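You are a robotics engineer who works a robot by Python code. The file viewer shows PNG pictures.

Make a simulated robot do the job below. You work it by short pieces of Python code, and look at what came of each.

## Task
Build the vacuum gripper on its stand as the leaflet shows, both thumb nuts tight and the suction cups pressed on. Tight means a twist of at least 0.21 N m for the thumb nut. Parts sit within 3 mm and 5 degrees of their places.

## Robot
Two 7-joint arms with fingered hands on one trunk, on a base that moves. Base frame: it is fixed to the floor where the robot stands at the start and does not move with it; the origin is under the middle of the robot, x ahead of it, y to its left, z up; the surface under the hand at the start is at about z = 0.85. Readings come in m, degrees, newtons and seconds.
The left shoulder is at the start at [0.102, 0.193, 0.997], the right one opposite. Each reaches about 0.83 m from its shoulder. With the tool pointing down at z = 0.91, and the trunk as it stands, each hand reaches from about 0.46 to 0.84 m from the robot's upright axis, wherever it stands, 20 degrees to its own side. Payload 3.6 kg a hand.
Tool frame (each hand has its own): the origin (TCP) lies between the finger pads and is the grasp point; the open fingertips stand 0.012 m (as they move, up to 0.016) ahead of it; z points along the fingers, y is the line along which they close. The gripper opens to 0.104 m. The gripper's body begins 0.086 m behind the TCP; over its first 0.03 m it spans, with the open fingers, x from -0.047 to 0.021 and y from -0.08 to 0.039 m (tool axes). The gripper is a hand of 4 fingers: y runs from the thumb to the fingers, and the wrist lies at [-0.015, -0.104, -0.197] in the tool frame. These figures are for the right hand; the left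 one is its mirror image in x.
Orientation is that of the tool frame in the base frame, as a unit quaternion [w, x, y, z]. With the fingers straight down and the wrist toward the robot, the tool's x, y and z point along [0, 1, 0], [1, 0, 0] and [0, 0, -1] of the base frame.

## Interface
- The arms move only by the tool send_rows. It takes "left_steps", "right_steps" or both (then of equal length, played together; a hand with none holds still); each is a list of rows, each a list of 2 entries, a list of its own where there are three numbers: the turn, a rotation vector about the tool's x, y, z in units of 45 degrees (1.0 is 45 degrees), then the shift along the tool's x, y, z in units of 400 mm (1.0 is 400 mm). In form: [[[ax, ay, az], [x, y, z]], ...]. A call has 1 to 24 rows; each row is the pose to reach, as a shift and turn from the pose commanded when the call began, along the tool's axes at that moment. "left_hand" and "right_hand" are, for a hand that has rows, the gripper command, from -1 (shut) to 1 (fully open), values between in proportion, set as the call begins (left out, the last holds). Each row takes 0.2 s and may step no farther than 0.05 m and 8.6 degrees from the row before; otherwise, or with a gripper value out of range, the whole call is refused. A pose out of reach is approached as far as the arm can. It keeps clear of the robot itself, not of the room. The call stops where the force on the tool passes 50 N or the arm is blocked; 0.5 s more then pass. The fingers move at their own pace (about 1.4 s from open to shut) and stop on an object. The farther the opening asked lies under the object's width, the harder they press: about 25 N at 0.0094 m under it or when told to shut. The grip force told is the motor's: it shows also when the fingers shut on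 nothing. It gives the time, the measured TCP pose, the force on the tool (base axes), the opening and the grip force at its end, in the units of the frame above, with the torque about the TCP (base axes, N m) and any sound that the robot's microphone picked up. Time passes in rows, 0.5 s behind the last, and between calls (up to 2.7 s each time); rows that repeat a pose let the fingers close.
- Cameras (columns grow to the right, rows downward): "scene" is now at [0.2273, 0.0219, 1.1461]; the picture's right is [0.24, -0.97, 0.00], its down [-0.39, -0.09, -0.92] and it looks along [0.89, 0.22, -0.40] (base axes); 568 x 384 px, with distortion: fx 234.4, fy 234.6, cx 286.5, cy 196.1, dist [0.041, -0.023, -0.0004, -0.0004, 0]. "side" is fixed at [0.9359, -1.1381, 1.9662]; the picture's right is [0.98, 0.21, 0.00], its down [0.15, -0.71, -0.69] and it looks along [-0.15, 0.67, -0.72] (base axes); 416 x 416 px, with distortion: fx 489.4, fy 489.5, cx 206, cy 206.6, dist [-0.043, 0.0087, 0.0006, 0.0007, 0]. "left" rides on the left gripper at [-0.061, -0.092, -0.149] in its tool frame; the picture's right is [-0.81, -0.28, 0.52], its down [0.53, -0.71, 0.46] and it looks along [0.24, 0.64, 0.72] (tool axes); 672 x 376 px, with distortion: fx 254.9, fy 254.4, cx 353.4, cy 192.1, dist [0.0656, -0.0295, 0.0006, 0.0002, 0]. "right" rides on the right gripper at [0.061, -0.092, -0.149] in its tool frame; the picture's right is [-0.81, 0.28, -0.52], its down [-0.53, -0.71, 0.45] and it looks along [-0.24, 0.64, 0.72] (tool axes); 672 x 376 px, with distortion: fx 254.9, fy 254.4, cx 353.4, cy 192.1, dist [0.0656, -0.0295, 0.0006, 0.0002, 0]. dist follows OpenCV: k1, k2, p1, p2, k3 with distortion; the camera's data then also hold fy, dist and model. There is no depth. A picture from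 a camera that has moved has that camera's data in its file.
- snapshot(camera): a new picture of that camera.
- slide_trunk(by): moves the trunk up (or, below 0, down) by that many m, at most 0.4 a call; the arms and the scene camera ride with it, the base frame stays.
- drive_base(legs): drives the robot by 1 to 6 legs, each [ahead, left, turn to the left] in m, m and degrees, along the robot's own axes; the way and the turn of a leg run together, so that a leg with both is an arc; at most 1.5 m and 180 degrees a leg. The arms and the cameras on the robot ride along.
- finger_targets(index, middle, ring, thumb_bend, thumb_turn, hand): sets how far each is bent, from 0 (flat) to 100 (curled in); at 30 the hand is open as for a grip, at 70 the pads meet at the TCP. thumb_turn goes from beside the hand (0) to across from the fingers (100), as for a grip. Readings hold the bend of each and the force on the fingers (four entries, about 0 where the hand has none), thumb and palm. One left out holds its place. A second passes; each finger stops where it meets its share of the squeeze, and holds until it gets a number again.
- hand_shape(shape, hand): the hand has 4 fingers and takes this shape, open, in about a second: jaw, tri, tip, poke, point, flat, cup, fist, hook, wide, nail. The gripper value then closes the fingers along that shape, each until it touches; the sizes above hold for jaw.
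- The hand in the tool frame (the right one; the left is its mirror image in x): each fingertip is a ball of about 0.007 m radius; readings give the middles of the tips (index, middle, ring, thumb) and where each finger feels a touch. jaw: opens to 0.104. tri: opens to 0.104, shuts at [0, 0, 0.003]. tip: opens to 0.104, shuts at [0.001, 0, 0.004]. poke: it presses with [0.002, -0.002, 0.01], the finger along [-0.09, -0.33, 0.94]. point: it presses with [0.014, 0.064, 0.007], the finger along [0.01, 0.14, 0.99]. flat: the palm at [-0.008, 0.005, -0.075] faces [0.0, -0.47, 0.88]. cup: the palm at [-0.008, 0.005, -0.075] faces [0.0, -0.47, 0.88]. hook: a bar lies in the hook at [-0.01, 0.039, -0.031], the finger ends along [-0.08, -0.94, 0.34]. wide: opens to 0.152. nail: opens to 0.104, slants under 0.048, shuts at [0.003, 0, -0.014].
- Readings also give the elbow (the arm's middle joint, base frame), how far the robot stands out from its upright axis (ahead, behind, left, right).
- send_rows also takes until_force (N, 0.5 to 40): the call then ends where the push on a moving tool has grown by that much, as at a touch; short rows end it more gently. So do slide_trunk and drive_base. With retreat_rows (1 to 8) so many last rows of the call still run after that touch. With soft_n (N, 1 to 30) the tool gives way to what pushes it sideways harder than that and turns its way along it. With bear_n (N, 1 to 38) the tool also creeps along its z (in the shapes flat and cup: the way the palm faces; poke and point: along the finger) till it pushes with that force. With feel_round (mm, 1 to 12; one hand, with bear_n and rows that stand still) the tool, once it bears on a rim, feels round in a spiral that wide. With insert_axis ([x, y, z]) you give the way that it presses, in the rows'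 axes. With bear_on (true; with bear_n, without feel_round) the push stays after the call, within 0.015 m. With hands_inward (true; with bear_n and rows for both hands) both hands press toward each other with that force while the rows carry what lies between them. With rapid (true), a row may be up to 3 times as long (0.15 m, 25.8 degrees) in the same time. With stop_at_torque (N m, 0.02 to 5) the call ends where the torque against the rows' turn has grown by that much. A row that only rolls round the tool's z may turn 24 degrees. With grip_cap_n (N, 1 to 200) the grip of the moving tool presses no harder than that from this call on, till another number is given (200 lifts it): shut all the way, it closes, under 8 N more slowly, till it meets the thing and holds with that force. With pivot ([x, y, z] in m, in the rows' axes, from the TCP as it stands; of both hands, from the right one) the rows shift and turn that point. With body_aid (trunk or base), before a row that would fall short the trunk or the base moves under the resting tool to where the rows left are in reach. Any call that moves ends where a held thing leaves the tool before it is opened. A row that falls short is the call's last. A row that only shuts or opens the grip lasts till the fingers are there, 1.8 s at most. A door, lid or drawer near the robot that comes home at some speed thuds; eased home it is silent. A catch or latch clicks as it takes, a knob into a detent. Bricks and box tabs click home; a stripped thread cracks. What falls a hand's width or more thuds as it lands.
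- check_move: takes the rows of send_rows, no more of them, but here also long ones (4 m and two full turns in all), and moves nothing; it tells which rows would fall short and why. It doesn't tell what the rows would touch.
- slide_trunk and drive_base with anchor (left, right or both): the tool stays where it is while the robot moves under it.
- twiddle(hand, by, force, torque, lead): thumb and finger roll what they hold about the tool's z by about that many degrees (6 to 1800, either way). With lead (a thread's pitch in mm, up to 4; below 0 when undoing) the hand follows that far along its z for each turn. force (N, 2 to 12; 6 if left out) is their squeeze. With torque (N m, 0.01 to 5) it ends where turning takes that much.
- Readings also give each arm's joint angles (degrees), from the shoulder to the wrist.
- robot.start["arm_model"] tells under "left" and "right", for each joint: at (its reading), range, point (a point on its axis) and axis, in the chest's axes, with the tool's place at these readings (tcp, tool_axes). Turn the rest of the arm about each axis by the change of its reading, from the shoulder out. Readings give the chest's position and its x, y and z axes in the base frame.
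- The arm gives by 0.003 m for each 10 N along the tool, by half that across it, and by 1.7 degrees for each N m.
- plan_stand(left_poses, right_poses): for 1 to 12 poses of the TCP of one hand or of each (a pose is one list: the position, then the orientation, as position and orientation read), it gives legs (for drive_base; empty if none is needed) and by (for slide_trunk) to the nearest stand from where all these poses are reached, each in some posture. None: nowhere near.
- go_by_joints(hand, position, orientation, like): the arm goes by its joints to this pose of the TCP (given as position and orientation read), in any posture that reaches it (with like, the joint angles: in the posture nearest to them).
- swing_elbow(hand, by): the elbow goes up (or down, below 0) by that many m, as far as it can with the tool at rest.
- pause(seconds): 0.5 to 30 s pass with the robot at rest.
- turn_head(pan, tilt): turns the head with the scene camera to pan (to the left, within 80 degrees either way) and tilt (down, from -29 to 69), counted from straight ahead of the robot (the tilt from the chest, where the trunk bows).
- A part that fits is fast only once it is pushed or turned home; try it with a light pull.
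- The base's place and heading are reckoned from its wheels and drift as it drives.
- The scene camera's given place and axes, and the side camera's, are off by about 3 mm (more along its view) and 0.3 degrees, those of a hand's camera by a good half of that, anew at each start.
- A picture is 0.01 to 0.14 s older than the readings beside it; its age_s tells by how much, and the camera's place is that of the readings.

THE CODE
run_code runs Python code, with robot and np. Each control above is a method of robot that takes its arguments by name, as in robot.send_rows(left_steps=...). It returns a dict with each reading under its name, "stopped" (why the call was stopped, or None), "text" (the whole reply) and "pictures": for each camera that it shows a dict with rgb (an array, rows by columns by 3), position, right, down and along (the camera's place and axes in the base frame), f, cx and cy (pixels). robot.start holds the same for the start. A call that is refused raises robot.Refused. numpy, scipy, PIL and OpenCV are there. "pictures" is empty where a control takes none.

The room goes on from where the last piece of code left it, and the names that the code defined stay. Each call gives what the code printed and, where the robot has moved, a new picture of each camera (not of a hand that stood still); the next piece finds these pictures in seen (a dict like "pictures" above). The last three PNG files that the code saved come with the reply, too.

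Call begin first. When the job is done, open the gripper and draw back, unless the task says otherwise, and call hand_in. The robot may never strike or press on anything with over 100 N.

Request:
begin()

```text
The code runs in /workdir/runs/start0.
t: 0.0
left_position: [0.4928, 0.1934, 1.1391]
left_orientation: [0.0, 0.707, 0.707, 0.0]
left_contact_force: [0.0, -0.7, -0.6]
left_torque: [0.03, -0.04, -0.01]
left_grip_width: 0.1036
left_gripper_force: 0.1
left_shape: jaw
left_bend: [30.0, 30.0, 30.0, 30.0, 97.0]
left_finger forces: [0.0, 0.1, 0.0, 0.0, 0.0, 0.0]
left_fingertips: [[-0.006, 0.0577, 0.0038], [0.0108, 0.0589, 0.0043], [0.0279, 0.0609, 0.0002], [0.0003, -0.0592, 0.0021]]
left_joint angles: [156.3, 43.8, -59.2, 96.3, 86.0, -115.2, 49.8]
left_elbow: [0.3095, 0.3909, 1.1264]
right_position: [0.5347, -0.1909, 1.1427]
right_orientation: [0.001, 0.707, 0.707, 0.0]
right_contact_force: [0.4, 0.1, -0.3]
right_torque: [0.02, -0.03, 0.03]
right_grip_width: 0.1036
right_gripper_force: 0.1
right_shape: jaw
right_bend: [30.0, 30.0, 30.0, 30.0, 97.0]
right_finger forces: [0.1, 0.1, 0.0, 0.1, 0.0, 0.1]
right_fingertips: [[0.0063, 0.0575, 0.0026], [-0.0118, 0.0595, 0.0042], [-0.0284, 0.0592, -0.0003], [0.0001, -0.0591, 0.0015]]
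right_joint angles: [152.4, 38.2, -56.0, 87.5, -102.2, 115.1, -136.5]
right_elbow: [0.3312, -0.3671, 1.1199]
trunk travel left (down, up): [-0.225, 0.311]
robot x, y, heading: [-0.0018, 0.001, 0.2]
stands out: [0.611, 0.294, 0.468, 0.445]
chest position: [0.0859, 0.0009, 1.0098]
chest axes: [[0.7872, 0.0, -0.6166], [0.0, 1.0, 0.0], [0.6166, 0.0, 0.7872]]
head pan, tilt: [13.7, 23.4]
at 0 s; pictures: scene, right, left, side
```

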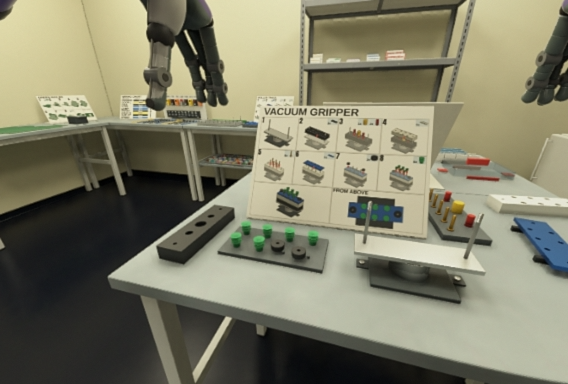

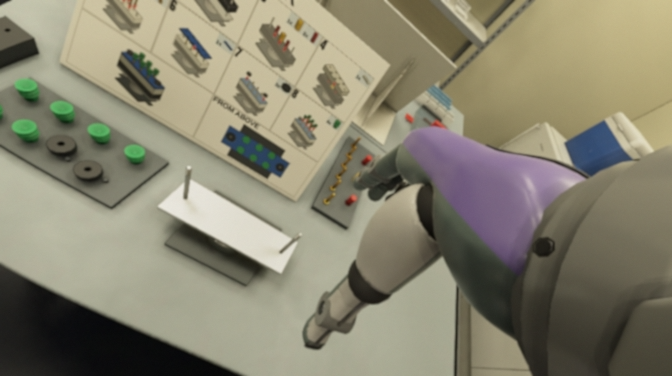

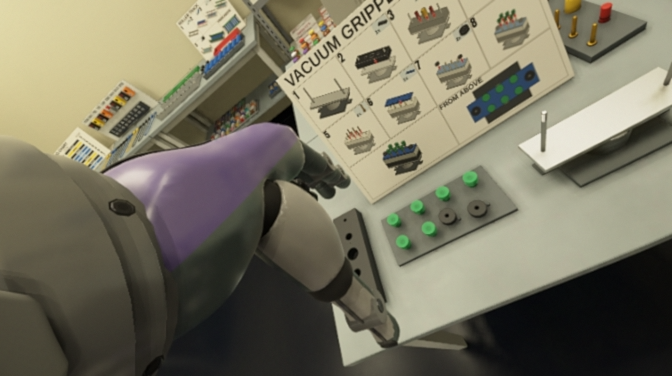

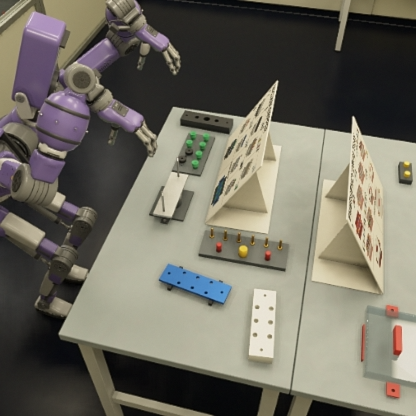

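```python
import numpy as np, cv2, json
from PIL import Image
print(robot.start.keys())
P=robot.start['pictures']
for k,v in P.items():
    print(k,{a:(b if a!='rgb' else b.shape) for a,b in v.items()})
print(robot.start['arm_model'])
def crop(pic,box,s,name):
    im=Image.fromarray(pic['rgb']).crop(box)
    im=im.resize((im.width*s,im.height*s),Image.LANCZOS)
    im.save(name)
crop(P['scene'],(240,95,445,245),6,'a.png')
crop(P['side'],(130,90,310,380),4,'b.png')
print([m for m in dir(robot) if not m.startswith('_')])
```

```text
dict_keys(['stopped', 'text', 't', 'left_position', 'left_orientation', 'left_contact_force', 'left_torque', 'left_grip_width', 'left_gripper_force', 'left_shape', 'left_bend', 'left_finger forces', 'left_fingertips', 'left_joint angles', 'left_elbow', 'right_position', 'right_orientation', 'right_contact_force', 'right_torque', 'right_grip_width', 'right_gripper_force', 'right_shape', 'right_bend', 'right_finger forces', 'right_fingertips', 'right_joint angles', 'right_elbow', 'trunk travel left (down, up)', 'robot x, y, heading', 'stands out', 'chest position', 'chest axes', 'head pan, tilt', 'pictures', 'arm_model'])
scene {'position': array([0.2273, 0.0219, 1.1461]), 'right': array([ 0.2363, -0.9717,  0.    ]), 'down': array([-0.386 , -0.0939, -0.9177]), 'along': array([ 0.8917,  0.2169, -0.3972]), 'f': 234.4, 'cx': 286.5, 'cy': 196.1, 'fy': 234.6, 'dist': array([ 0.041 , -0.023 , -0.0004, -0.0004,  0.    ]), 'model': 'radial', 'age_s': 0.11, 'rgb': (384, 568, 3)}
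right {'position': array([ 0.4422, -0.1311,  1.2906]), 'right': array([ 0.2749, -0.81  ,  0.5179]), 'down': array([-0.7128, -0.5332, -0.4556]), 'along': array([ 0.6453, -0.2439, -0.724 ]), 'f': 254.9, 'cx': 353.4, 'cy': 192.1, 'fy': 254.4, 'dist': array([ 0.0656, -0.0295,  0.0006,  0.0002,  0.    ]), 'model': 'radial', 'age_s': 0.113, 'rgb': (376, 672, 3)}
left {'position': array([0.4017, 0.1343, 1.2882]), 'right': array([-0.2746, -0.8099, -0.5184]), 'down': array([-0.7131,  0.5332, -0.4552]), 'along': array([ 0.645 ,  0.2446, -0.7239]), 'f': 254.9, 'cx': 353.4, 'cy': 192.1, 'fy': 254.4, 'dist': array([ 0.0656, -0.0295,  0.0006,  0.0002,  0.    ]), 'model': 'radial', 'age_s': 0.105, 'rgb': (376, 672, 3)}
side {'position': array([ 0.9359, -1.1381,  1.9662]), 'right': array([0.9772, 0.2124, 0.    ]), 'down': array([ 0.1536, -0.7069, -0.6905]), 'along': array([-0.1467,  0.6747, -0.7234]), 'f': 489.4, 'cx': 206.0, 'cy': 206.6, 'fy': 489.5, 'dist': array([-0.043 ,  0.0087,  0.0006,  0.0007,  0.    ]), 'model': 'radial', 'age_s': 0.108, 'rgb': (416, 416, 3)}
{'left': {'at': [156.34, 43.84, -59.2, 96.27, 85.99, -115.17, 49.83], 'range': [[-66.0, 170.0], [-23.0, 147.0], [-147.0, 147.0], [2.0, 144.0], [-164.0, 164.0], [-115.0, 115.0], [-172.0, 172.0]], 'point': [[0.02, 0.1246, 0.0], [0.02, 0.1926, 0.0], [0.0471, 0.2574, 0.0618], [0.1036, 0.3906, 0.228], [0.0873, 0.345, 0.3116], [0.0362, 0.2096, 0.4436], [0.0894, 0.2096, 0.4294]], 'axis': [[0.0, -1.0, 0.0], [-0.9159, 0.0, 0.4013], [-0.2895, -0.6926, -0.6607], [0.9291, -0.3693, -0.0199], [0.2605, 0.6915, -0.6737], [-0.1969, -0.6451, -0.7383], [-0.9662, 0.0, 0.2577]], 'slides': [False, False, False, False, False, False, False], 'tcp': [0.2401, 0.1946, 0.3527], 'tool_axes': [[0.0, 1.0, 0.0], [0.7873, 0.0, 0.6166], [0.6166, 0.0, -0.7873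]]}, 'right': {'at': [152.43, 38.2, -56.04, 87.46, -102.23, 115.1, -136.48], 'range': [[-66.0, 170.0], [-23.0, 147.0], [-147.0, 147.0], [2.0, 144.0], [-164.0, 164.0], [-115.0, 115.0], [-172.0, 172.0]], 'point': [[0.02, -0.1246, 0.0], [0.02, -0.1926, 0.0], [0.054, -0.2505, 0.0652], [0.1259, -0.3665, 0.2382], [0.1146, -0.3279, 0.326], [0.0674, -0.2058, 0.4716], [0.1205, -0.2058, 0.4575]], 'axis': [[0.0, -1.0, 0.0], [0.8865, 0.0, -0.4628], [0.3637, -0.6184, 0.6967], [-0.8951, -0.439, 0.0776], [-0.2414, 0.6238, 0.7434], [-0.1766, 0.725, -0.6657], [0.9665, -0.0001, -0.2566]], 'slides': [False, False, False, False, False, False, False], 'tcp': [0.2713, -0.1908, 0.381], 'tool_axes': [[0.0001, 1.0, -0.0002], [0.7866, 0.0001, 0.6175], [0.6175, -0.0002, -0.7866]]}}
['Refused', 'start']
at 0 s; pictures: a.png, b.png
```

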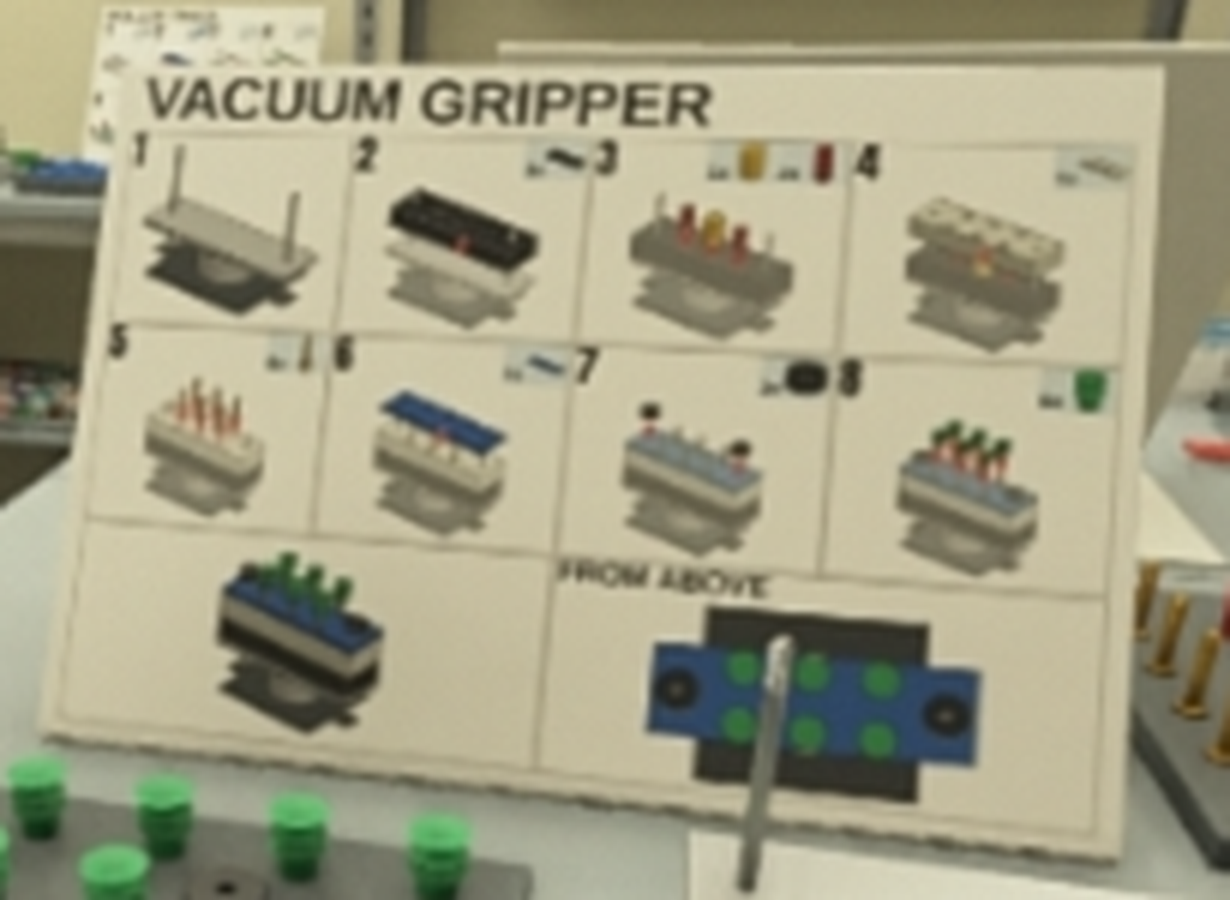

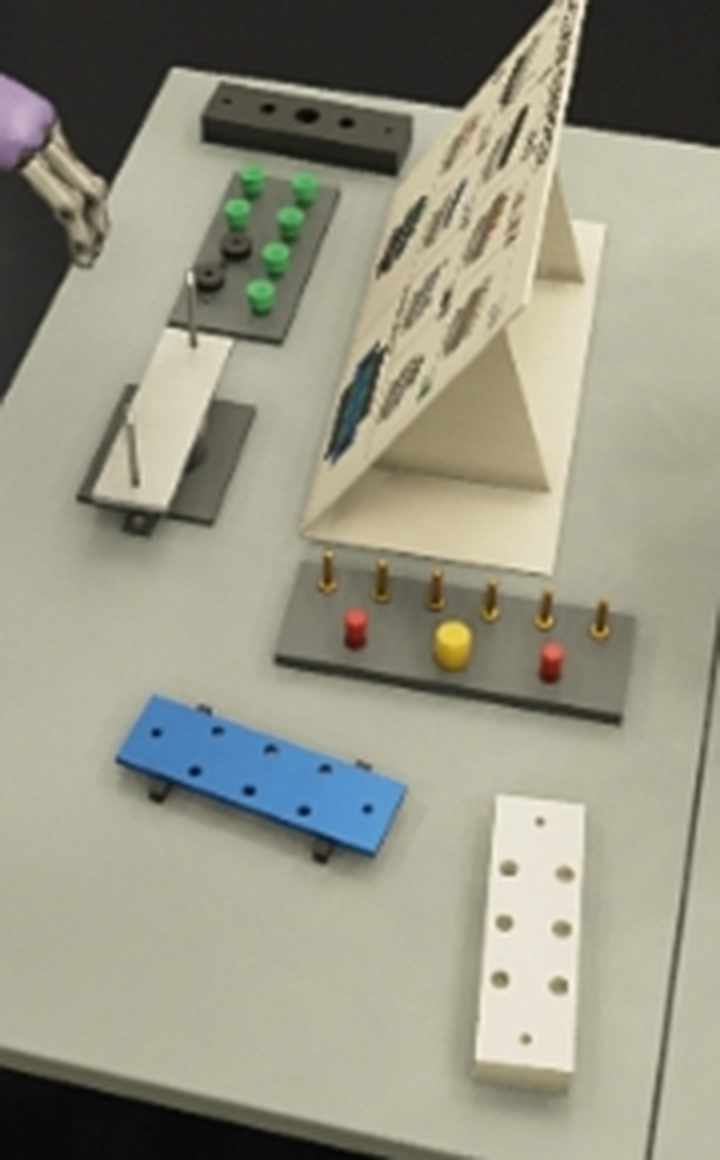

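```python
helpers = r'''
import numpy as np, cv2, pickle, os, time
from PIL import Image, ImageDraw
from scipy.spatial.transform import Rotation as Rot, Slerp
np.set_printoptions(precision=4,suppress=True,linewidth=160)
A=np.array
def Kof(p): return A([[p['f'],0,p['cx']],[0,p.get('fy',p['f']),p['cy']],[0,0,1.]])
def Rof(p): return np.stack([p['right'],p['down'],p['along']],1)
def proj(p,X):
    X=np.atleast_2d(A(X,float)); Xc=(X-p['position'])@Rof(p)
    uv,_=cv2.projectPoints(Xc.reshape(-1,1,3),np.zeros(3),np.zeros(3),Kof(p),A(p['dist'],float))
    return uv.reshape(-1,2).squeeze()
def ray(p,uv):
    uv=np.atleast_2d(A(uv,float))
    n=cv2.undistortPointsIter(uv.reshape(-1,1,2),Kof(p),A(p['dist'],float),None,None,(3,50,1e-9)).reshape(-1,2)
    d=np.c_[n,np.ones(len(n))]@Rof(p).T
    return (d/np.linalg.norm(d,axis=1,keepdims=True)).squeeze()
def onz(p,uv,z):
    d=np.atleast_2d(ray(p,uv)); t=(z-p['position'][2])/d[:,2]
    return (p['position']+d*t[:,None]).squeeze()
def tri(obs):
    M=np.zeros((3,3));b=np.zeros(3)
    for p,uv in obs:
        d=ray(p,uv);Q=np.eye(3)-np.outer(d,d);M+=Q;b+=Q@p['position']
    X=np.linalg.solve(M,b)
    return X,[np.round(proj(p,X)-A(uv),1) for p,uv in obs]
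def crop(pic,box,s,name,marks=None,grid=0):
    box=[int(b) for b in box]
    im=Image.fromarray(pic['rgb']).crop(box)
    im=im.resize((int(im.width*s),int(im.height*s)),Image.BICUBIC)
    d=ImageDraw.Draw(im)
    if grid:
        for u in range((box[0]//grid+1)*grid,box[2],grid):
            x=(u+.5-box[0])*s; d.line([x,0,x,8],fill=(255,255,0)); d.text((x+2,8),str(u),fill=(255,0,0))
        for v in range((box[1]//grid+1)*grid,box[3],grid):
            y=(v+.5-box[1])*s; d.line([0,y,8,y],fill=(255,255,0)); d.text((10,y-5),str(v),fill=(255,0,0))
    if marks is not None:
        for u,v in np.atleast_2d(marks):
            x=(u+.5-box[0])*s;y=(v+.5-box[1])*s
            d.line([x-4,y,x+4,y],fill=(255,0,255));d.line([x,y-4,x,y+4],fill=(255,0,255))
    if name: im.save(name)
    return im
def q2R(q): return Rot.from_quat([q[1],q[2],q[3],q[0]]).as_matrix()
def R2q(R):
    x,y,z,w=Rot.from_matrix(R).as_quat(); return [float(w),float(x),float(y),float(z)]
def Rz(d): return Rot.from_euler('z',d,degrees=True).as_matrix()
def Ry(d): return Rot.from_euler('y',d,degrees=True).as_matrix()
def Rx(d): return Rot.from_euler('x',d,degrees=True).as_matrix()
R0=A([[0,1,0],[1,0,0],[0,0,-1.]]).T
def down(yaw): return Rz(yaw)@R0
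'''
open('helpers.py','w').write(helpers); exec(helpers)
S=P['scene'];D=P['side'];Lp=P['left'];Rp=P['right']
def sd(x,y): return (130+x/4-.5,90+y/4-.5)
for n,uv,z in [('black a',sd(227,102),.875),('black b',sd(388,130),.875),('cup1',sd(252,178),.87),('cup6',sd(260,292),.87),('nut1',sd(236,243),.865),('nut2',sd(209,275),.865),
  ('stud1 base',sd(194,346),.89),('stud2 base',sd(135,485),.89),('tube1',sd(328,586),.86),('tube6',sd(600,634),.86),('red1',sd(355,640),.86),('yel',sd(452,660),.86),('red2',sd(551,675),.86),
  ('blue a',sd(156,733),.865),('blue b',sd(367,809),.865),('white a',sd(540,822),.875),('white b',sd(526,1039),.875),('leaf',sd(303,538),.85),('leaf2',sd(553,572),.85),('tablecorner',(60,334),.85),('tablecorner2',(173,107),.85)]:
    print(n,onz(D,uv,z))
print(tri([(S,(365,243)),(D,sd(194,346)),(Rp,(186,197)),(Lp,(543,151))]))
print(tri([(S,(466,258)),(D,sd(135,485)),(Rp,(281,251))]))
print(tri([(S,(368,201)),(D,sd(191,271)),(Rp,(189,167)),(Lp,(544,112))]))
print(tri([(S,(482,214)),(D,sd(130,408)),(Rp,(301,234))]))
print(tri([(S,(262,106)),(D,(277,81))]),tri([(S,(434,106)),(D,(261,166)),(Rp,(389,66))]))
```

```text
black a [0.5408 0.3292 0.875 ]
black b [0.6968 0.3183 0.875 ]
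cup1 [0.5889 0.2282 0.87  ]
cup6 [0.6316 0.0779 0.87  ]
nut1 [0.5949 0.1422 0.865 ]
nut2 [0.5823 0.0957 0.865 ]
stud1 base [ 0.6001 -0.0199  0.89  ]
stud2 base [ 0.5953 -0.1786  0.89  ]
tube1 [ 0.753  -0.2203  0.86  ]
tube6 [ 0.9545 -0.223   0.86  ]
red1 [ 0.7824 -0.266   0.86  ]
yel [ 0.8537 -0.2691  0.86  ]
red2 [ 0.9247 -0.2676  0.86  ]
blue a [ 0.6651 -0.3793  0.865 ]
blue b [ 0.8191 -0.4094  0.865 ]
white a [ 0.9334 -0.4019  0.875 ]
white b [ 0.9458 -0.558   0.875 ]
leaf [ 0.7229 -0.1692  0.85  ]
leaf2 [ 0.9136 -0.1627  0.85  ]
tablecorner [ 0.4421 -0.6126  0.85  ]
tablecorner2 [0.4682 0.4034 0.85  ]
(array([ 0.6081, -0.0306,  0.9004]), [array([-0.5, -0.7]), array([1.4, 0.2]), array([-2.4, -0.6]), array([5.4, 0.2])])
(array([ 0.6011, -0.187 ,  0.9013]), [array([ 0.5, -0.1]), array([ 0.8, -0.3]), array([-0.4,  1.7])])
(array([ 0.609 , -0.0293,  0.9809]), [array([1.9, 0.5]), array([ 1.6, -0.4]), array([-2.7, -2. ]), array([4.5, 1.3])])
(array([ 0.6017, -0.1873,  0.9815]), [array([ 0.9, -0.3]), array([ 0.6, -0.1]), array([-0.8,  1. ])])
(array([0.8673, 0.2449, 1.1164]), [array([-0.,  0.]), array([-0., -0.])]) (array([ 0.8716, -0.1698,  1.1152]), [array([0.1, 1.7]), array([-0.3, -0.3]), array([ 1. , -2.2])])
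at 0 s; pictures: none, as the robot has not moved
```

```python
helpers2 = r'''
ST={}
PICS={}
def upd(r):
    ST.update({k:v for k,v in r.items() if k not in('pictures',)})
    if r.get('pictures'): PICS.update(r['pictures'])
    return r
def pose(h): return A(ST[h+'_position'],float), q2R(ST[h+'_orientation'])
def brief(h,r=None):
    p,R=pose(h)
    yaw=np.degrees(np.arctan2(R[1,1],R[0,1])); tilt=np.degrees(np.arccos(np.clip(-R[2,2],-1,1)))
    s=f"{h[0]} t={ST['t']} p={p} yaw={yaw:.1f} tilt={tilt:.1f} F={ST[h+'_contact_force']} T={ST[h+'_torque']} w={ST[h+'_grip_width']} gf={ST[h+'_gripper_force']}"
    if ST.get('stopped'): s+=' STOP:'+str(ST['stopped'])
    print(s)
def extra(r):
    out=[]
    for l in r['text'].split('\n'):
        k=l.split(':')[0]
        if k in robot.start or k.startswith('left_') or k.startswith('right_'): continue
        out.append(l)
    if out: print('   >>',' | '.join(out))
def path(p0,R0_,wps,step=0.03,astep=7.5,ease=True):
    out=[];pp,RR=p0,R0_
    for (p,R) in wps:
        p=A(p,float)
        rv=Rot.from_matrix(RR.T@R).as_rotvec()
        n=max(1,int(np.ceil(np.linalg.norm(p-pp)/step-1e-9)),int(np.ceil(np.degrees(np.linalg.norm(rv))/astep-1e-9)))
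        for i in range(1,n+1):
            s=i/n
            out.append((pp+(p-pp)*s, RR@Rot.from_rotvec(rv*s).as_matrix()))
        pp,RR=p,R
    return out
def rows_of(p0,R0_,ps):
    return [[(np.degrees(Rot.from_matrix(R0_.T@R).as_rotvec())/45).tolist(),((R0_.T@(p-p0))/0.4).tolist()] for p,R in ps]
def send(h,rows,grip=None,quiet=False,**kw):
    a={h+'_steps':rows}
    if grip is not None: a[h+'_hand']=float(grip)
    r=upd(robot.send_rows(**a,**kw))
    if not quiet: brief(h); extra(r)
    return r
def move(h,p=None,R=None,via=(),step=0.03,astep=7.5,grip=None,hold=0,quiet=False,**kw):
    p0,R0_=pose(h)
    if p is None:p=p0
    if R is None:R=R0_
    ps=path(p0,R0_,list(via)+[(p,R)],step,astep)
    ps+= [ps[-1]]*hold
    r=None
    while ps:
        ch,ps=ps[:24],ps[24:]
        r=send(h,rows_of(p0,R0_,ch),grip=grip,quiet=quiet or bool(ps),**kw)
        if r['stopped']:
            if ps or quiet: brief(h); extra(r)
            break
        p0,R0_=ch[-1]
    return r
def rel(h,d,**kw):
    p,R=pose(h); return move(h,p+A(d,float),R,**kw)
def chk(h,p,R,via=()):
    p0,R0_=pose(h)
    r=robot.check_move(**{h+'_steps':rows_of(p0,R0_,[(A(a,float),b) for a,b in list(via)+[(p,R)]])})
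    print(r['text'] if isinstance(r,dict) else r); return r
def snap(c):
    r=robot.snapshot(camera=c); 
    p=r['pictures'][c]; PICS[c]=p; return p
def gv(w): return float(np.clip(2*w/0.104-1,-1,1))
STILL=[[0,0,0],[0,0,0]]
def save(name,obj): pickle.dump(obj,open(name+'.pkl','wb'))
'''
open('helpers2.py','w').write(helpers2); exec(helpers2)
upd(robot.start)
def camR(h):
    s=1 if h=='left' else -1
    pos=A([-0.061*s,-0.092,-0.149]); r=A([-0.81,-0.28*s,0.52*s]); d=A([0.53*s,-0.71,0.455]); a=A([0.24*s,0.64,0.72])
    return pos,np.stack([r,d,a],1)
# exact camera mount from start pictures
MOUNT={}
for h in('left','right'):
    p,R=pose(h);c=P[h]
    MOUNT[h]=(R.T@(c['position']-p),R.T@Rof(c)); print(MOUNT[h])
def virt(h,p,R):
    c=dict(P[h]); c['position']=A(p)+R@MOUNT[h][0]; M=R@MOUNT[h][1]; c['right'],c['down'],c['along']=M.T; return c
corn=A([[0.723,-0.169,0.85],[0.723,0.245,0.85],[0.87,0.245,1.116],[0.87,-0.17,1.116]])
for p,R in [([0.66,0.22,1.08],Ry(-25)@down(0)),([0.68,0.2,1.08],Rz(10)@Ry(-25)@down(0)),([0.68,0.15,1.05],Ry(-20)@down(0))]:
    c=virt('left',p,R);print(c['position'],proj(c,corn).round())
    chk('left',p,R)
```

```text
(array([-0.0591, -0.0911, -0.1491]), array([[-0.8099,  0.5332,  0.2446],
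       [-0.2746, -0.7131,  0.645 ],
       [ 0.5184,  0.4552,  0.7239]]))
(array([ 0.0596, -0.0923, -0.1481]), array([[-0.8107, -0.5326, -0.2429],
       [ 0.2756, -0.7134,  0.6443],
       [-0.5164,  0.4553,  0.7253]]))
[0.5144 0.1609 1.1766] [[759. 159.]
 [446. 336.]
 [323. 140.]
 [634. -89.]]
every row is in reach
left fingertips at the last pose, as now bent (base frame): [[0.714, 0.215, 1.102], [0.715, 0.232, 1.101], [0.714, 0.249, 1.106], [0.607, 0.221, 1.053]]
[0.5469 0.1165 1.1766] [[199. 189.]
 [441. 350.]
 [330. 137.]
 [616. -32.]]
every row is in reach
left fingertips at the last pose, as now bent (base frame): [[0.734, 0.205, 1.102], [0.732, 0.222, 1.101], [0.728, 0.238, 1.106], [0.628, 0.192, 1.053]]
[0.5434 0.0909 1.159 ] [[ 754.  168.]
 [ 385.  346.]
 [ 257.  149.]
 [ 581. -109.]]
every row is in reach
left fingertips at the last pose, as now bent (base frame): [[0.735, 0.145, 1.067], [0.737, 0.162, 1.067], [0.736, 0.179, 1.071], [0.625, 0.151, 1.028]]
at 0 s; pictures: scene, side
```

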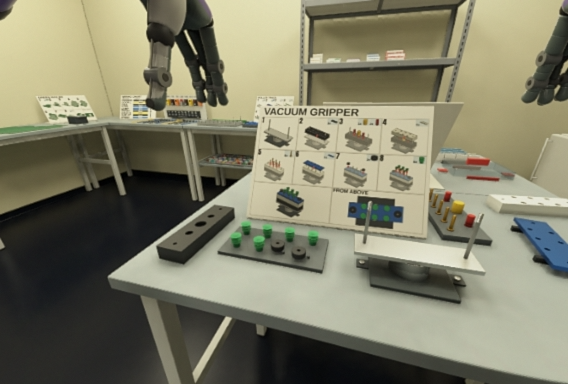

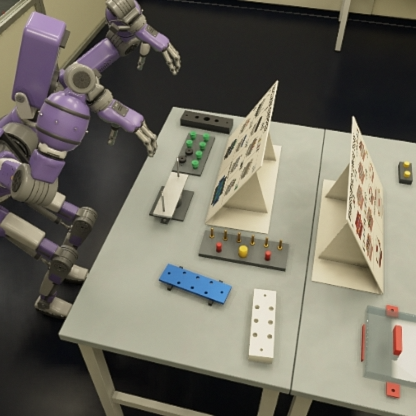

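```python
r=move('left',[0.72,0.19,1.06],Rz(5)@Ry(-15)@down(0))
print(r['text'])
c=snap('left')
def rect(c,name,s=3000):
    # rectify leaflet
    o=A([0.87,0.245,1.116]);ex=A([0,-1,0.]);ey=A([-0.147,0,-0.266]);ey/=np.linalg.norm(ey)
    W,H=int(0.44*s),int(0.33*s)
    u,v=np.meshgrid(np.arange(W)/s-0.01,np.arange(H)/s-0.01)
    X=o+u.reshape(-1,1)*ex+v.reshape(-1,1)*ey
    m=proj(c,X).reshape(H,W,2).astype(np.float32)
    Image.fromarray(cv2.remap(c['rgb'],m[...,0],m[...,1],cv2.INTER_CUBIC)).save(name)
rect(c,'a.png')
```

```text
l t=2.3 p=[0.719  0.1911 1.0592] yaw=5.0 tilt=14.5 F=[-0.2, -0.6, 0.4] T=[-0.01, -0.02, 0.01] w=0.1036 gf=0.0
   >> left joints allow a turn about the tool's z of: [70.0, -70.0]
t: 2.3
left_position: [0.719, 0.1911, 1.0592]
left_orientation: [0.084, 0.67, 0.732, 0.094]
left_contact_force: [-0.2, -0.6, 0.4]
left_torque: [-0.01, -0.02, 0.01]
left_grip_width: 0.1036
left_gripper_force: 0.0
left_shape: jaw
left_bend: [30.0, 30.0, 30.0, 30.0, 97.0]
left_finger forces: [0.0, 0.1, 0.0, 0.0, 0.0, 0.0]
left_fingertips: [[-0.006, 0.0577, 0.0038], [0.0108, 0.0589, 0.0043], [0.0279, 0.0609, 0.0002], [0.0003, -0.0592, 0.0021]]
left_joint angles: [142.3, 33.0, -69.4, 72.7, 57.8, -82.3, 40.3]
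left_elbow: [0.3682, 0.337, 1.0748]
right_position: [0.5347, -0.1909, 1.1427]
right_orientation: [0.001, 0.707, 0.707, 0.0]
right_contact_force: [-0.2, -0.4, 0.3]
right_torque: [0.0, -0.01, 0.02]
right_grip_width: 0.1036
right_gripper_force: 0.1
right_shape: jaw
right_bend: [30.0, 30.0, 30.0, 30.0, 97.0]
right_finger forces: [0.1, 0.0, 0.0, 0.0, 0.0, 0.0]
right_fingertips: [[0.0063, 0.0575, 0.0026], [-0.0118, 0.0595, 0.0042], [-0.0284, 0.0592, -0.0003], [0.0001, -0.0591, 0.0015]]
right_joint angles: [152.2, 38.3, -56.1, 87.7, -102.2, 115.0, -136.4]
right_elbow: [0.3318, -0.3694, 1.1205]
left joints allow a turn about the tool's z of: [70.0, -70.0]
trunk travel left (down, up): [-0.225, 0.311]
robot x, y, heading: [-0.0018, 0.001, 0.2]
stands out: [0.789, 0.294, 0.415, 0.445]
chest position: [0.0858, -0.0001, 1.0111]
chest axes: [[0.7881, 0.0, -0.6156], [0.0, 1.0, 0.0], [0.6156, 0.0, 0.7881]]
head pan, tilt: [13.7, 23.4]
at 2 s; pictures: scene, left, side, a.png
```

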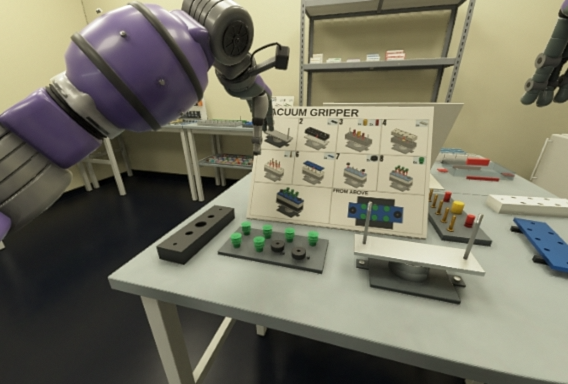

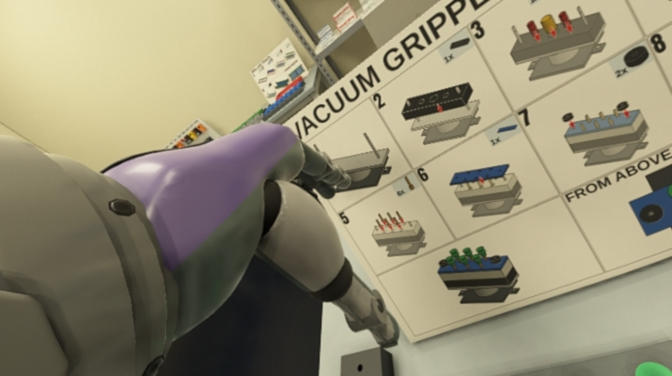

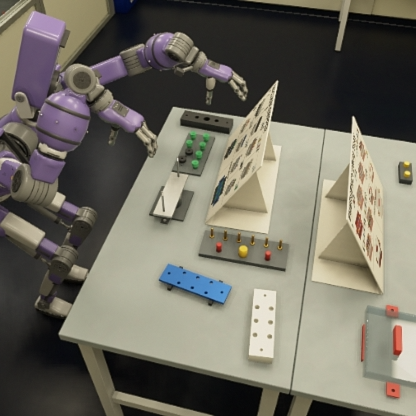

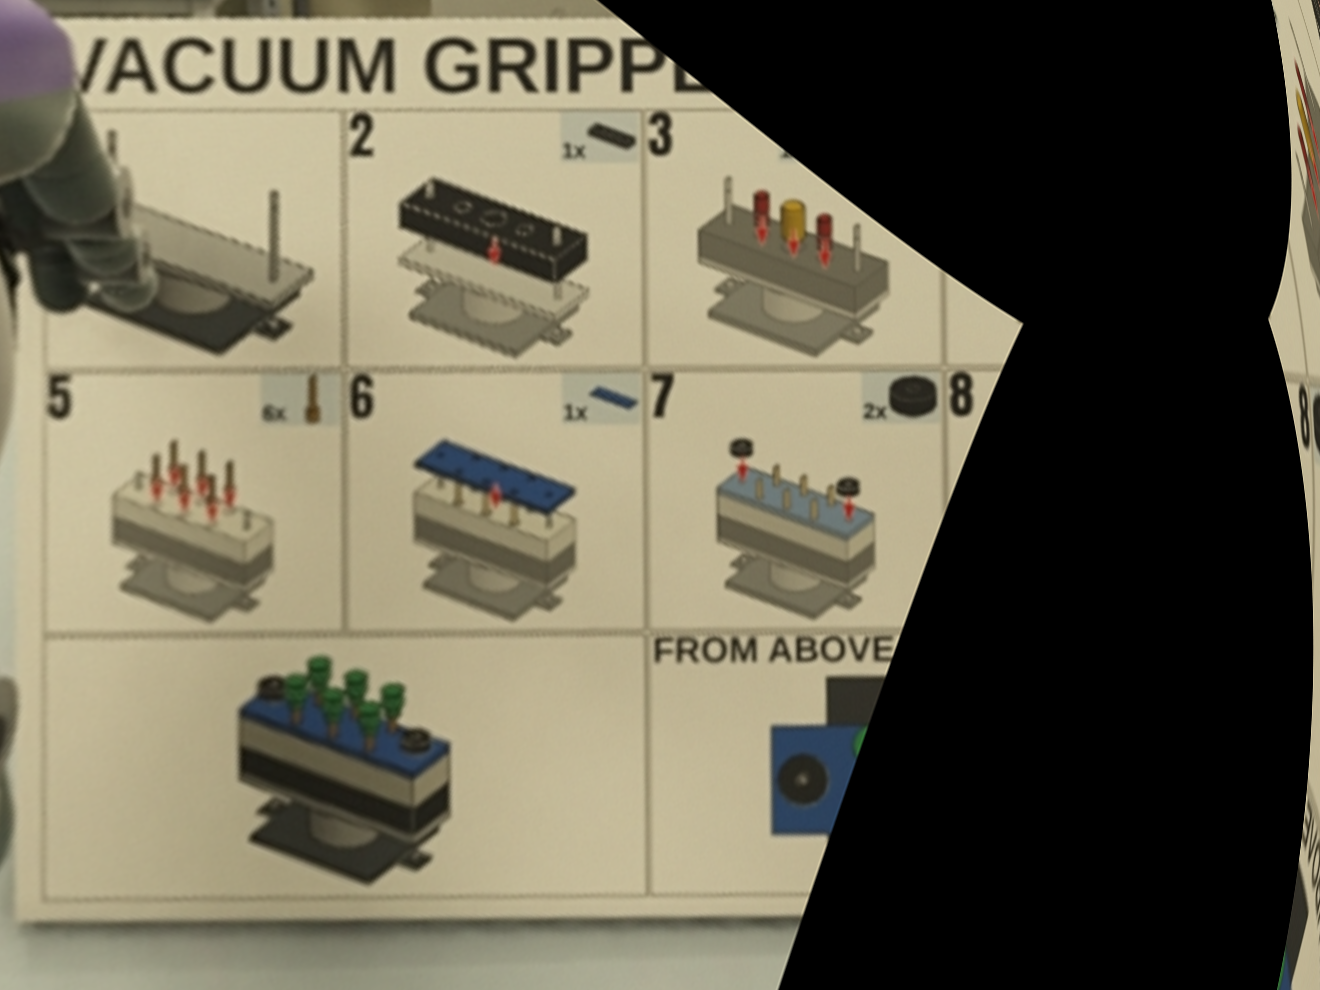

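```python
r=move('left',[0.66,0.33,1.02],down(0),via=[([0.66,0.25,1.08],down(0))])
cl1=snap('left')
r=move('right',[0.71,-0.15,1.09],Rz(-5)@Ry(-18)@down(0),via=[([0.6,-0.19,1.14],down(0))])
c=snap('right'); rect(c,'a.png')
crop(cl1,(300,100,672,376),3,'b.png',grid=20)
```

```text
l t=4.1 p=[0.6595 0.3313 1.0206] yaw=-0.2 tilt=0.6 F=[0.0, 0.6, 0.3] T=[-0.01, -0.02, 0.0] w=0.1036 gf=0.1
   >> left joints allow a turn about the tool's z of: [50.0, -90.0]
r t=6.2 p=[ 0.7099 -0.149   1.0885] yaw=-5.1 tilt=17.9 F=[0.3, -0.3, 0.2] T=[0.02, -0.03, 0.0] w=0.1038 gf=0.0
   >> right joints allow a turn about the tool's z of: [70.0, -30.0]
at 6 s; pictures: scene, right, left, side, a.png, b.png
```

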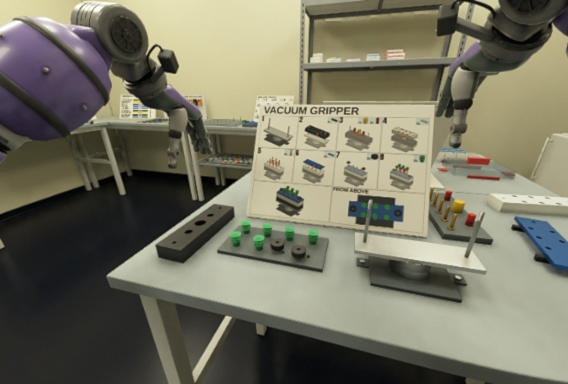

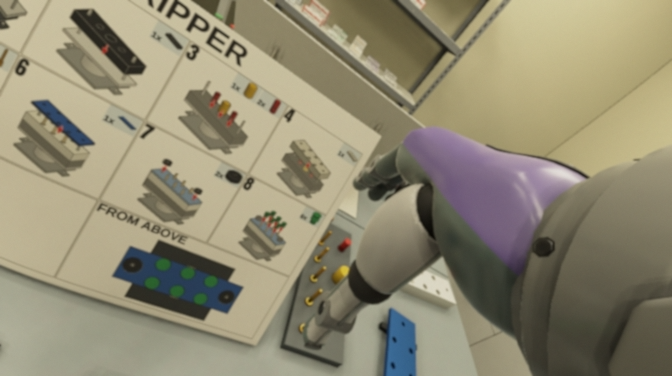

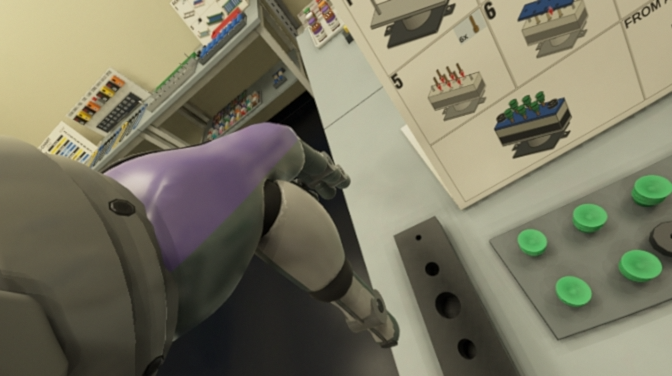

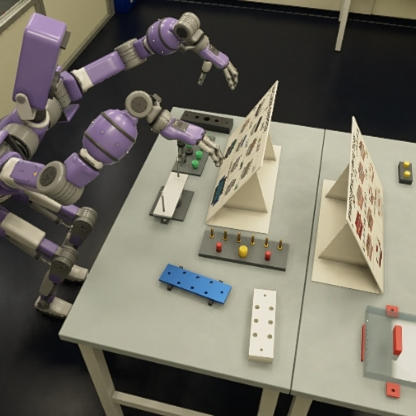

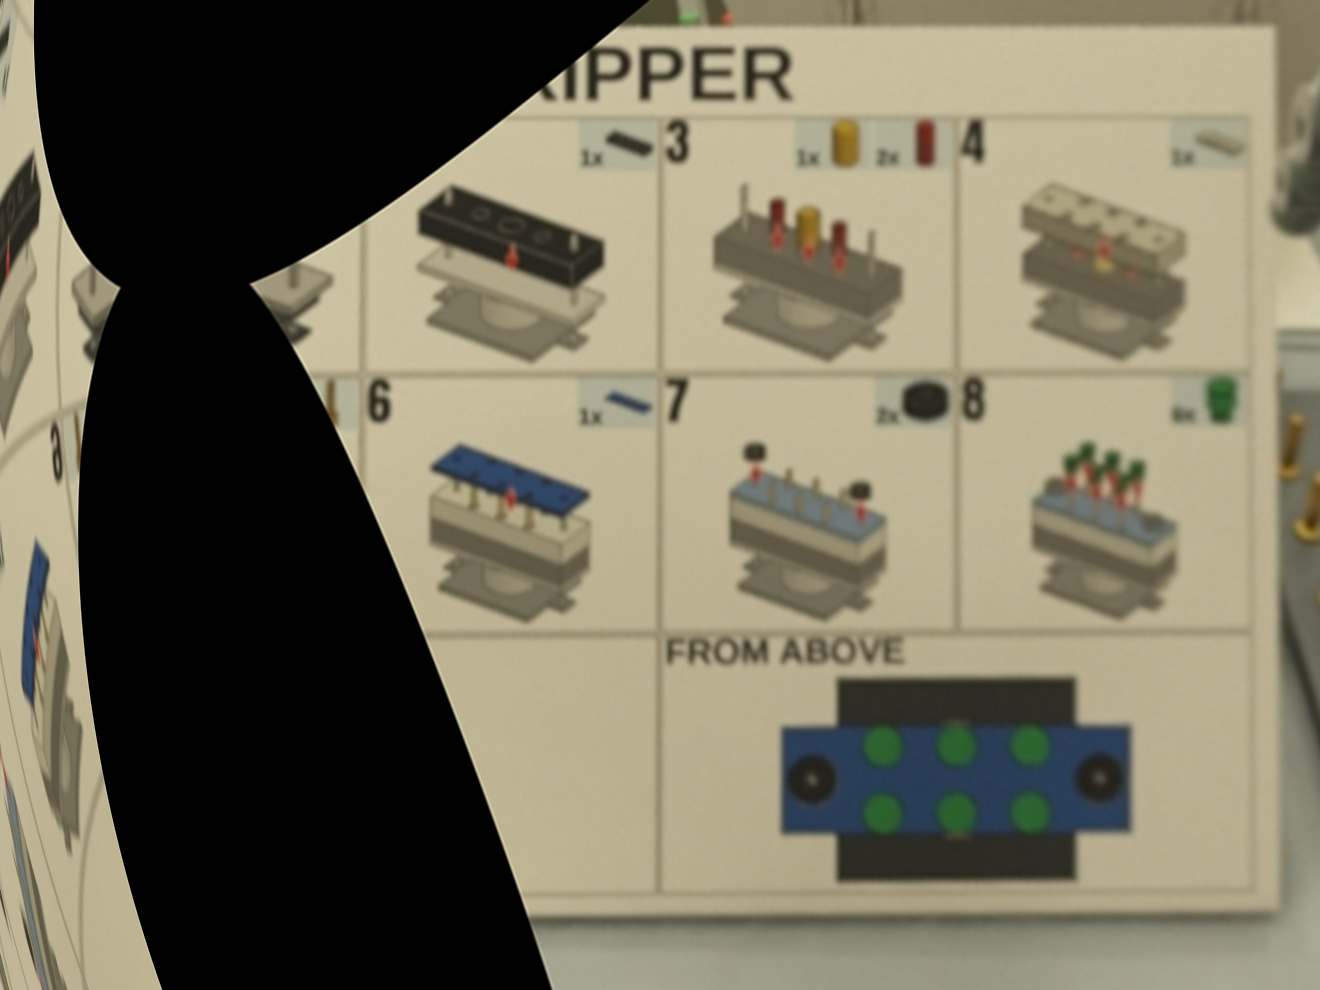

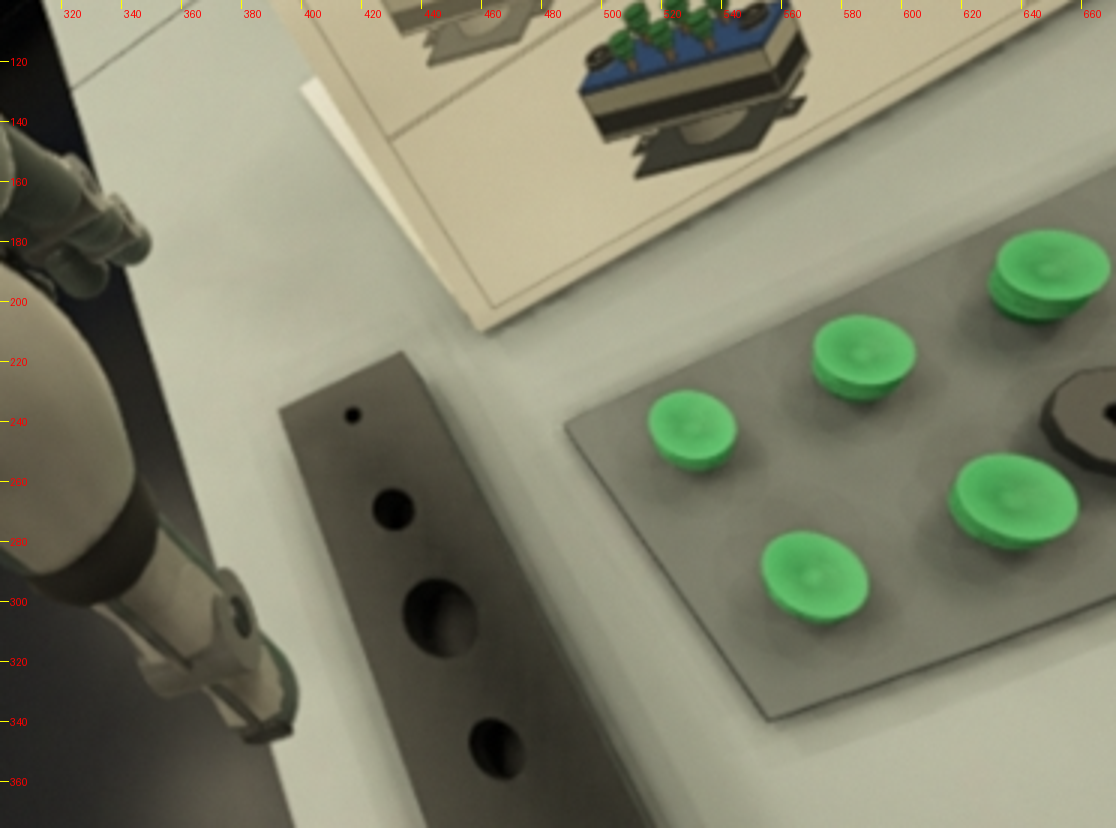

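```python
for h in('left','right'):
    for i in range(3):
        r=upd(robot.pause(seconds=0.5))
        rr=robot.snapshot(camera=h); c=rr['pictures'][h]
        p,R=pose(h)
        print(h,p,ST[h+'_orientation'],R.T@(c['position']-p),np.degrees(Rot.from_matrix(R.T@Rof(c)@MOUNT[h][1].T).as_rotvec()),c['position'],c['along'])
print(rr.keys()); print(rr['text'])
print(type(r['left_position']),r['left_position'],c['position'].tolist())
```

```text
left [0.6602 0.331  1.0211] [0.005, 0.708, 0.707, 0.002] [-0.0612 -0.092  -0.1487] [ 0.0892 -0.1152  0.0789] [0.5666 0.2706 1.1691] [ 0.6517  0.2383 -0.72  ]
left [0.6602 0.3311 1.021 ] [0.005, 0.708, 0.707, 0.002] [-0.0612 -0.092  -0.1488] [ 0.097  -0.1187  0.0661] [0.5666 0.2707 1.1691] [ 0.6516  0.2384 -0.7201]
left [0.6602 0.3311 1.021 ] [0.005, 0.708, 0.707, 0.002] [-0.0612 -0.092  -0.1488] [ 0.089  -0.1157  0.0692] [0.5666 0.2707 1.1691] [ 0.6517  0.2384 -0.72  ]
right [ 0.7099 -0.1487  1.0883] [0.114, 0.729, 0.667, 0.107] [ 0.0586 -0.0909 -0.1504] [-0.0706 -0.0951 -0.0893] [ 0.5827 -0.0791  1.2035] [ 0.813  -0.314  -0.4904]
right [ 0.7099 -0.1487  1.0883] [0.114, 0.729, 0.667, 0.107] [ 0.0586 -0.0909 -0.1504] [-0.0685 -0.0902 -0.0926] [ 0.5826 -0.0791  1.2035] [ 0.813  -0.3139 -0.4904]
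right [ 0.7099 -0.1487  1.0883] [0.114, 0.729, 0.667, 0.107] [ 0.0586 -0.0909 -0.1504] [-0.0706 -0.0951 -0.0893] [ 0.5827 -0.0791  1.2035] [ 0.813  -0.314  -0.4904]
dict_keys(['stopped', 'text', 'taken', 'pictures'])
taken
<class 'list'> [0.6603, 0.3311, 1.021] [0.5827, -0.0791, 1.2035]
at 9 s; pictures: scene, side
```

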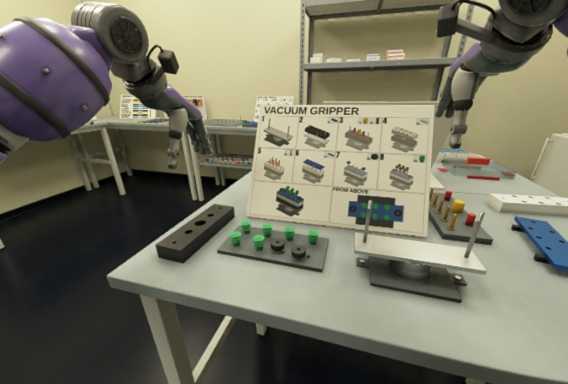

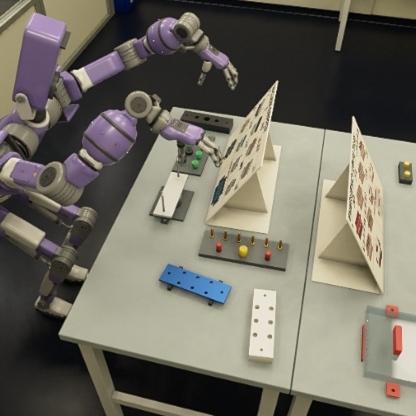

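```python
r=move('right',[0.62,-0.26,1.08],down(0),via=[([0.62,-0.19,1.12],down(0))])
CAL={'left':[],'right':[]}
def rec(h):
    c=snap(h); c=dict(c); c['tcp']=pose(h); c['q']=ST[h+'_joint angles']; c['chest']=(ST['chest position'],ST['chest axes']); CAL[h].append(c); return c
c0=rec('left'); p0,R_0=pose('left'); cum=np.zeros(3)
for d in [(0,-0.02,0),(0,-0.02,0),(0.02,0,0),(0.02,0,0),(0,0,0.02),(0,0.02,0),(-0.02,0,0),(0,0,-0.02),(0,0.02,0),(-0.02,0,0)]:
    d=A(d);cum+=d
    send('left',[[[0,0,0],(d/0.4).tolist()]]*2,quiet=True)
    c=rec('left');p,R=pose('left')
    print(cum,'tcp',1000*(R_0.T@(p-p0)-cum),'cam',1000*(R_0.T@(c['position']-c0['position'])-cum),np.degrees(Rot.from_matrix(Rof(c)@Rof(c0).T).as_rotvec()).round(2),np.degrees(Rot.from_matrix(R@R_0.T).as_rotvec()).round(2))
```

```text
r t=11.1 p=[ 0.6188 -0.2607  1.0804] yaw=-0.0 tilt=0.2 F=[0.1, 0.5, -0.2] T=[-0.02, 0.03, 0.01] w=0.1038 gf=0.1
   >> right joints allow a turn about the tool's z of: [100.0, -20.0]
[ 0.   -0.02  0.  ] tcp [-0.824  -0.3097  1.0025] cam [-0.8314 -0.9949 -0.5043] [ 0.07 -0.09  0.1 ] [ 0.08 -0.08  0.  ]
[ 0.   -0.04  0.  ] tcp [-1.2468  0.8819  1.8182] cam [-1.0523 -0.3095  0.9056] [ 0.08 -0.02  0.18] [0. 0. 0.]
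[ 0.02 -0.04  0.  ] tcp [0.9485 0.0589 0.9161] cam [-0.4597 -0.3213 -0.8818] [ 0.07 -0.1  -0.05] [0. 0. 0.]
[ 0.04 -0.04  0.  ] tcp [ 0.8524 -0.3797  1.9276] cam [ 1.5494 -1.5776  1.6127] [ 0.06 -0.01  0.09] [0. 0. 0.]
[ 0.04 -0.04  0.02] tcp [-0.766   0.2346  0.9416] cam [0.1314 0.8412 0.1437] [ 0.08 -0.04  0.01] [ 0.08 -0.08  0.  ]
[ 0.04 -0.02  0.02] tcp [0.5649 0.3268 1.6348] cam [ 1.1567  1.1477 -0.5597] [-0.03 -0.03  0.11] [0. 0. 0.]
[ 0.02 -0.02  0.02] tcp [0.6614 1.0654 0.6263] cam [1.659  0.568  0.2172] [ 0.06 -0.06  0.07] [ 0.08 -0.08  0.  ]
[ 0.02 -0.02  0.  ] tcp [-0.2174  1.1506  2.0298] cam [-0.2254 -0.5364  0.7131] [ 0.13 -0.02  0.03] [0. 0. 0.]
[0.02 0.   0.  ] tcp [0.3026 1.0687 0.2246] cam [ 0.3953  0.0825 -1.1856] [ 0.03 -0.    0.1 ] [0. 0. 0.]
[0. 0. 0.] tcp [-0.0949  1.4931  0.7152] cam [-0.396   0.6936  0.7086] [ 0.11 -0.01 -0.07] [0.08 0.08 0.  ]
at 19 s; pictures: scene, right, side
```

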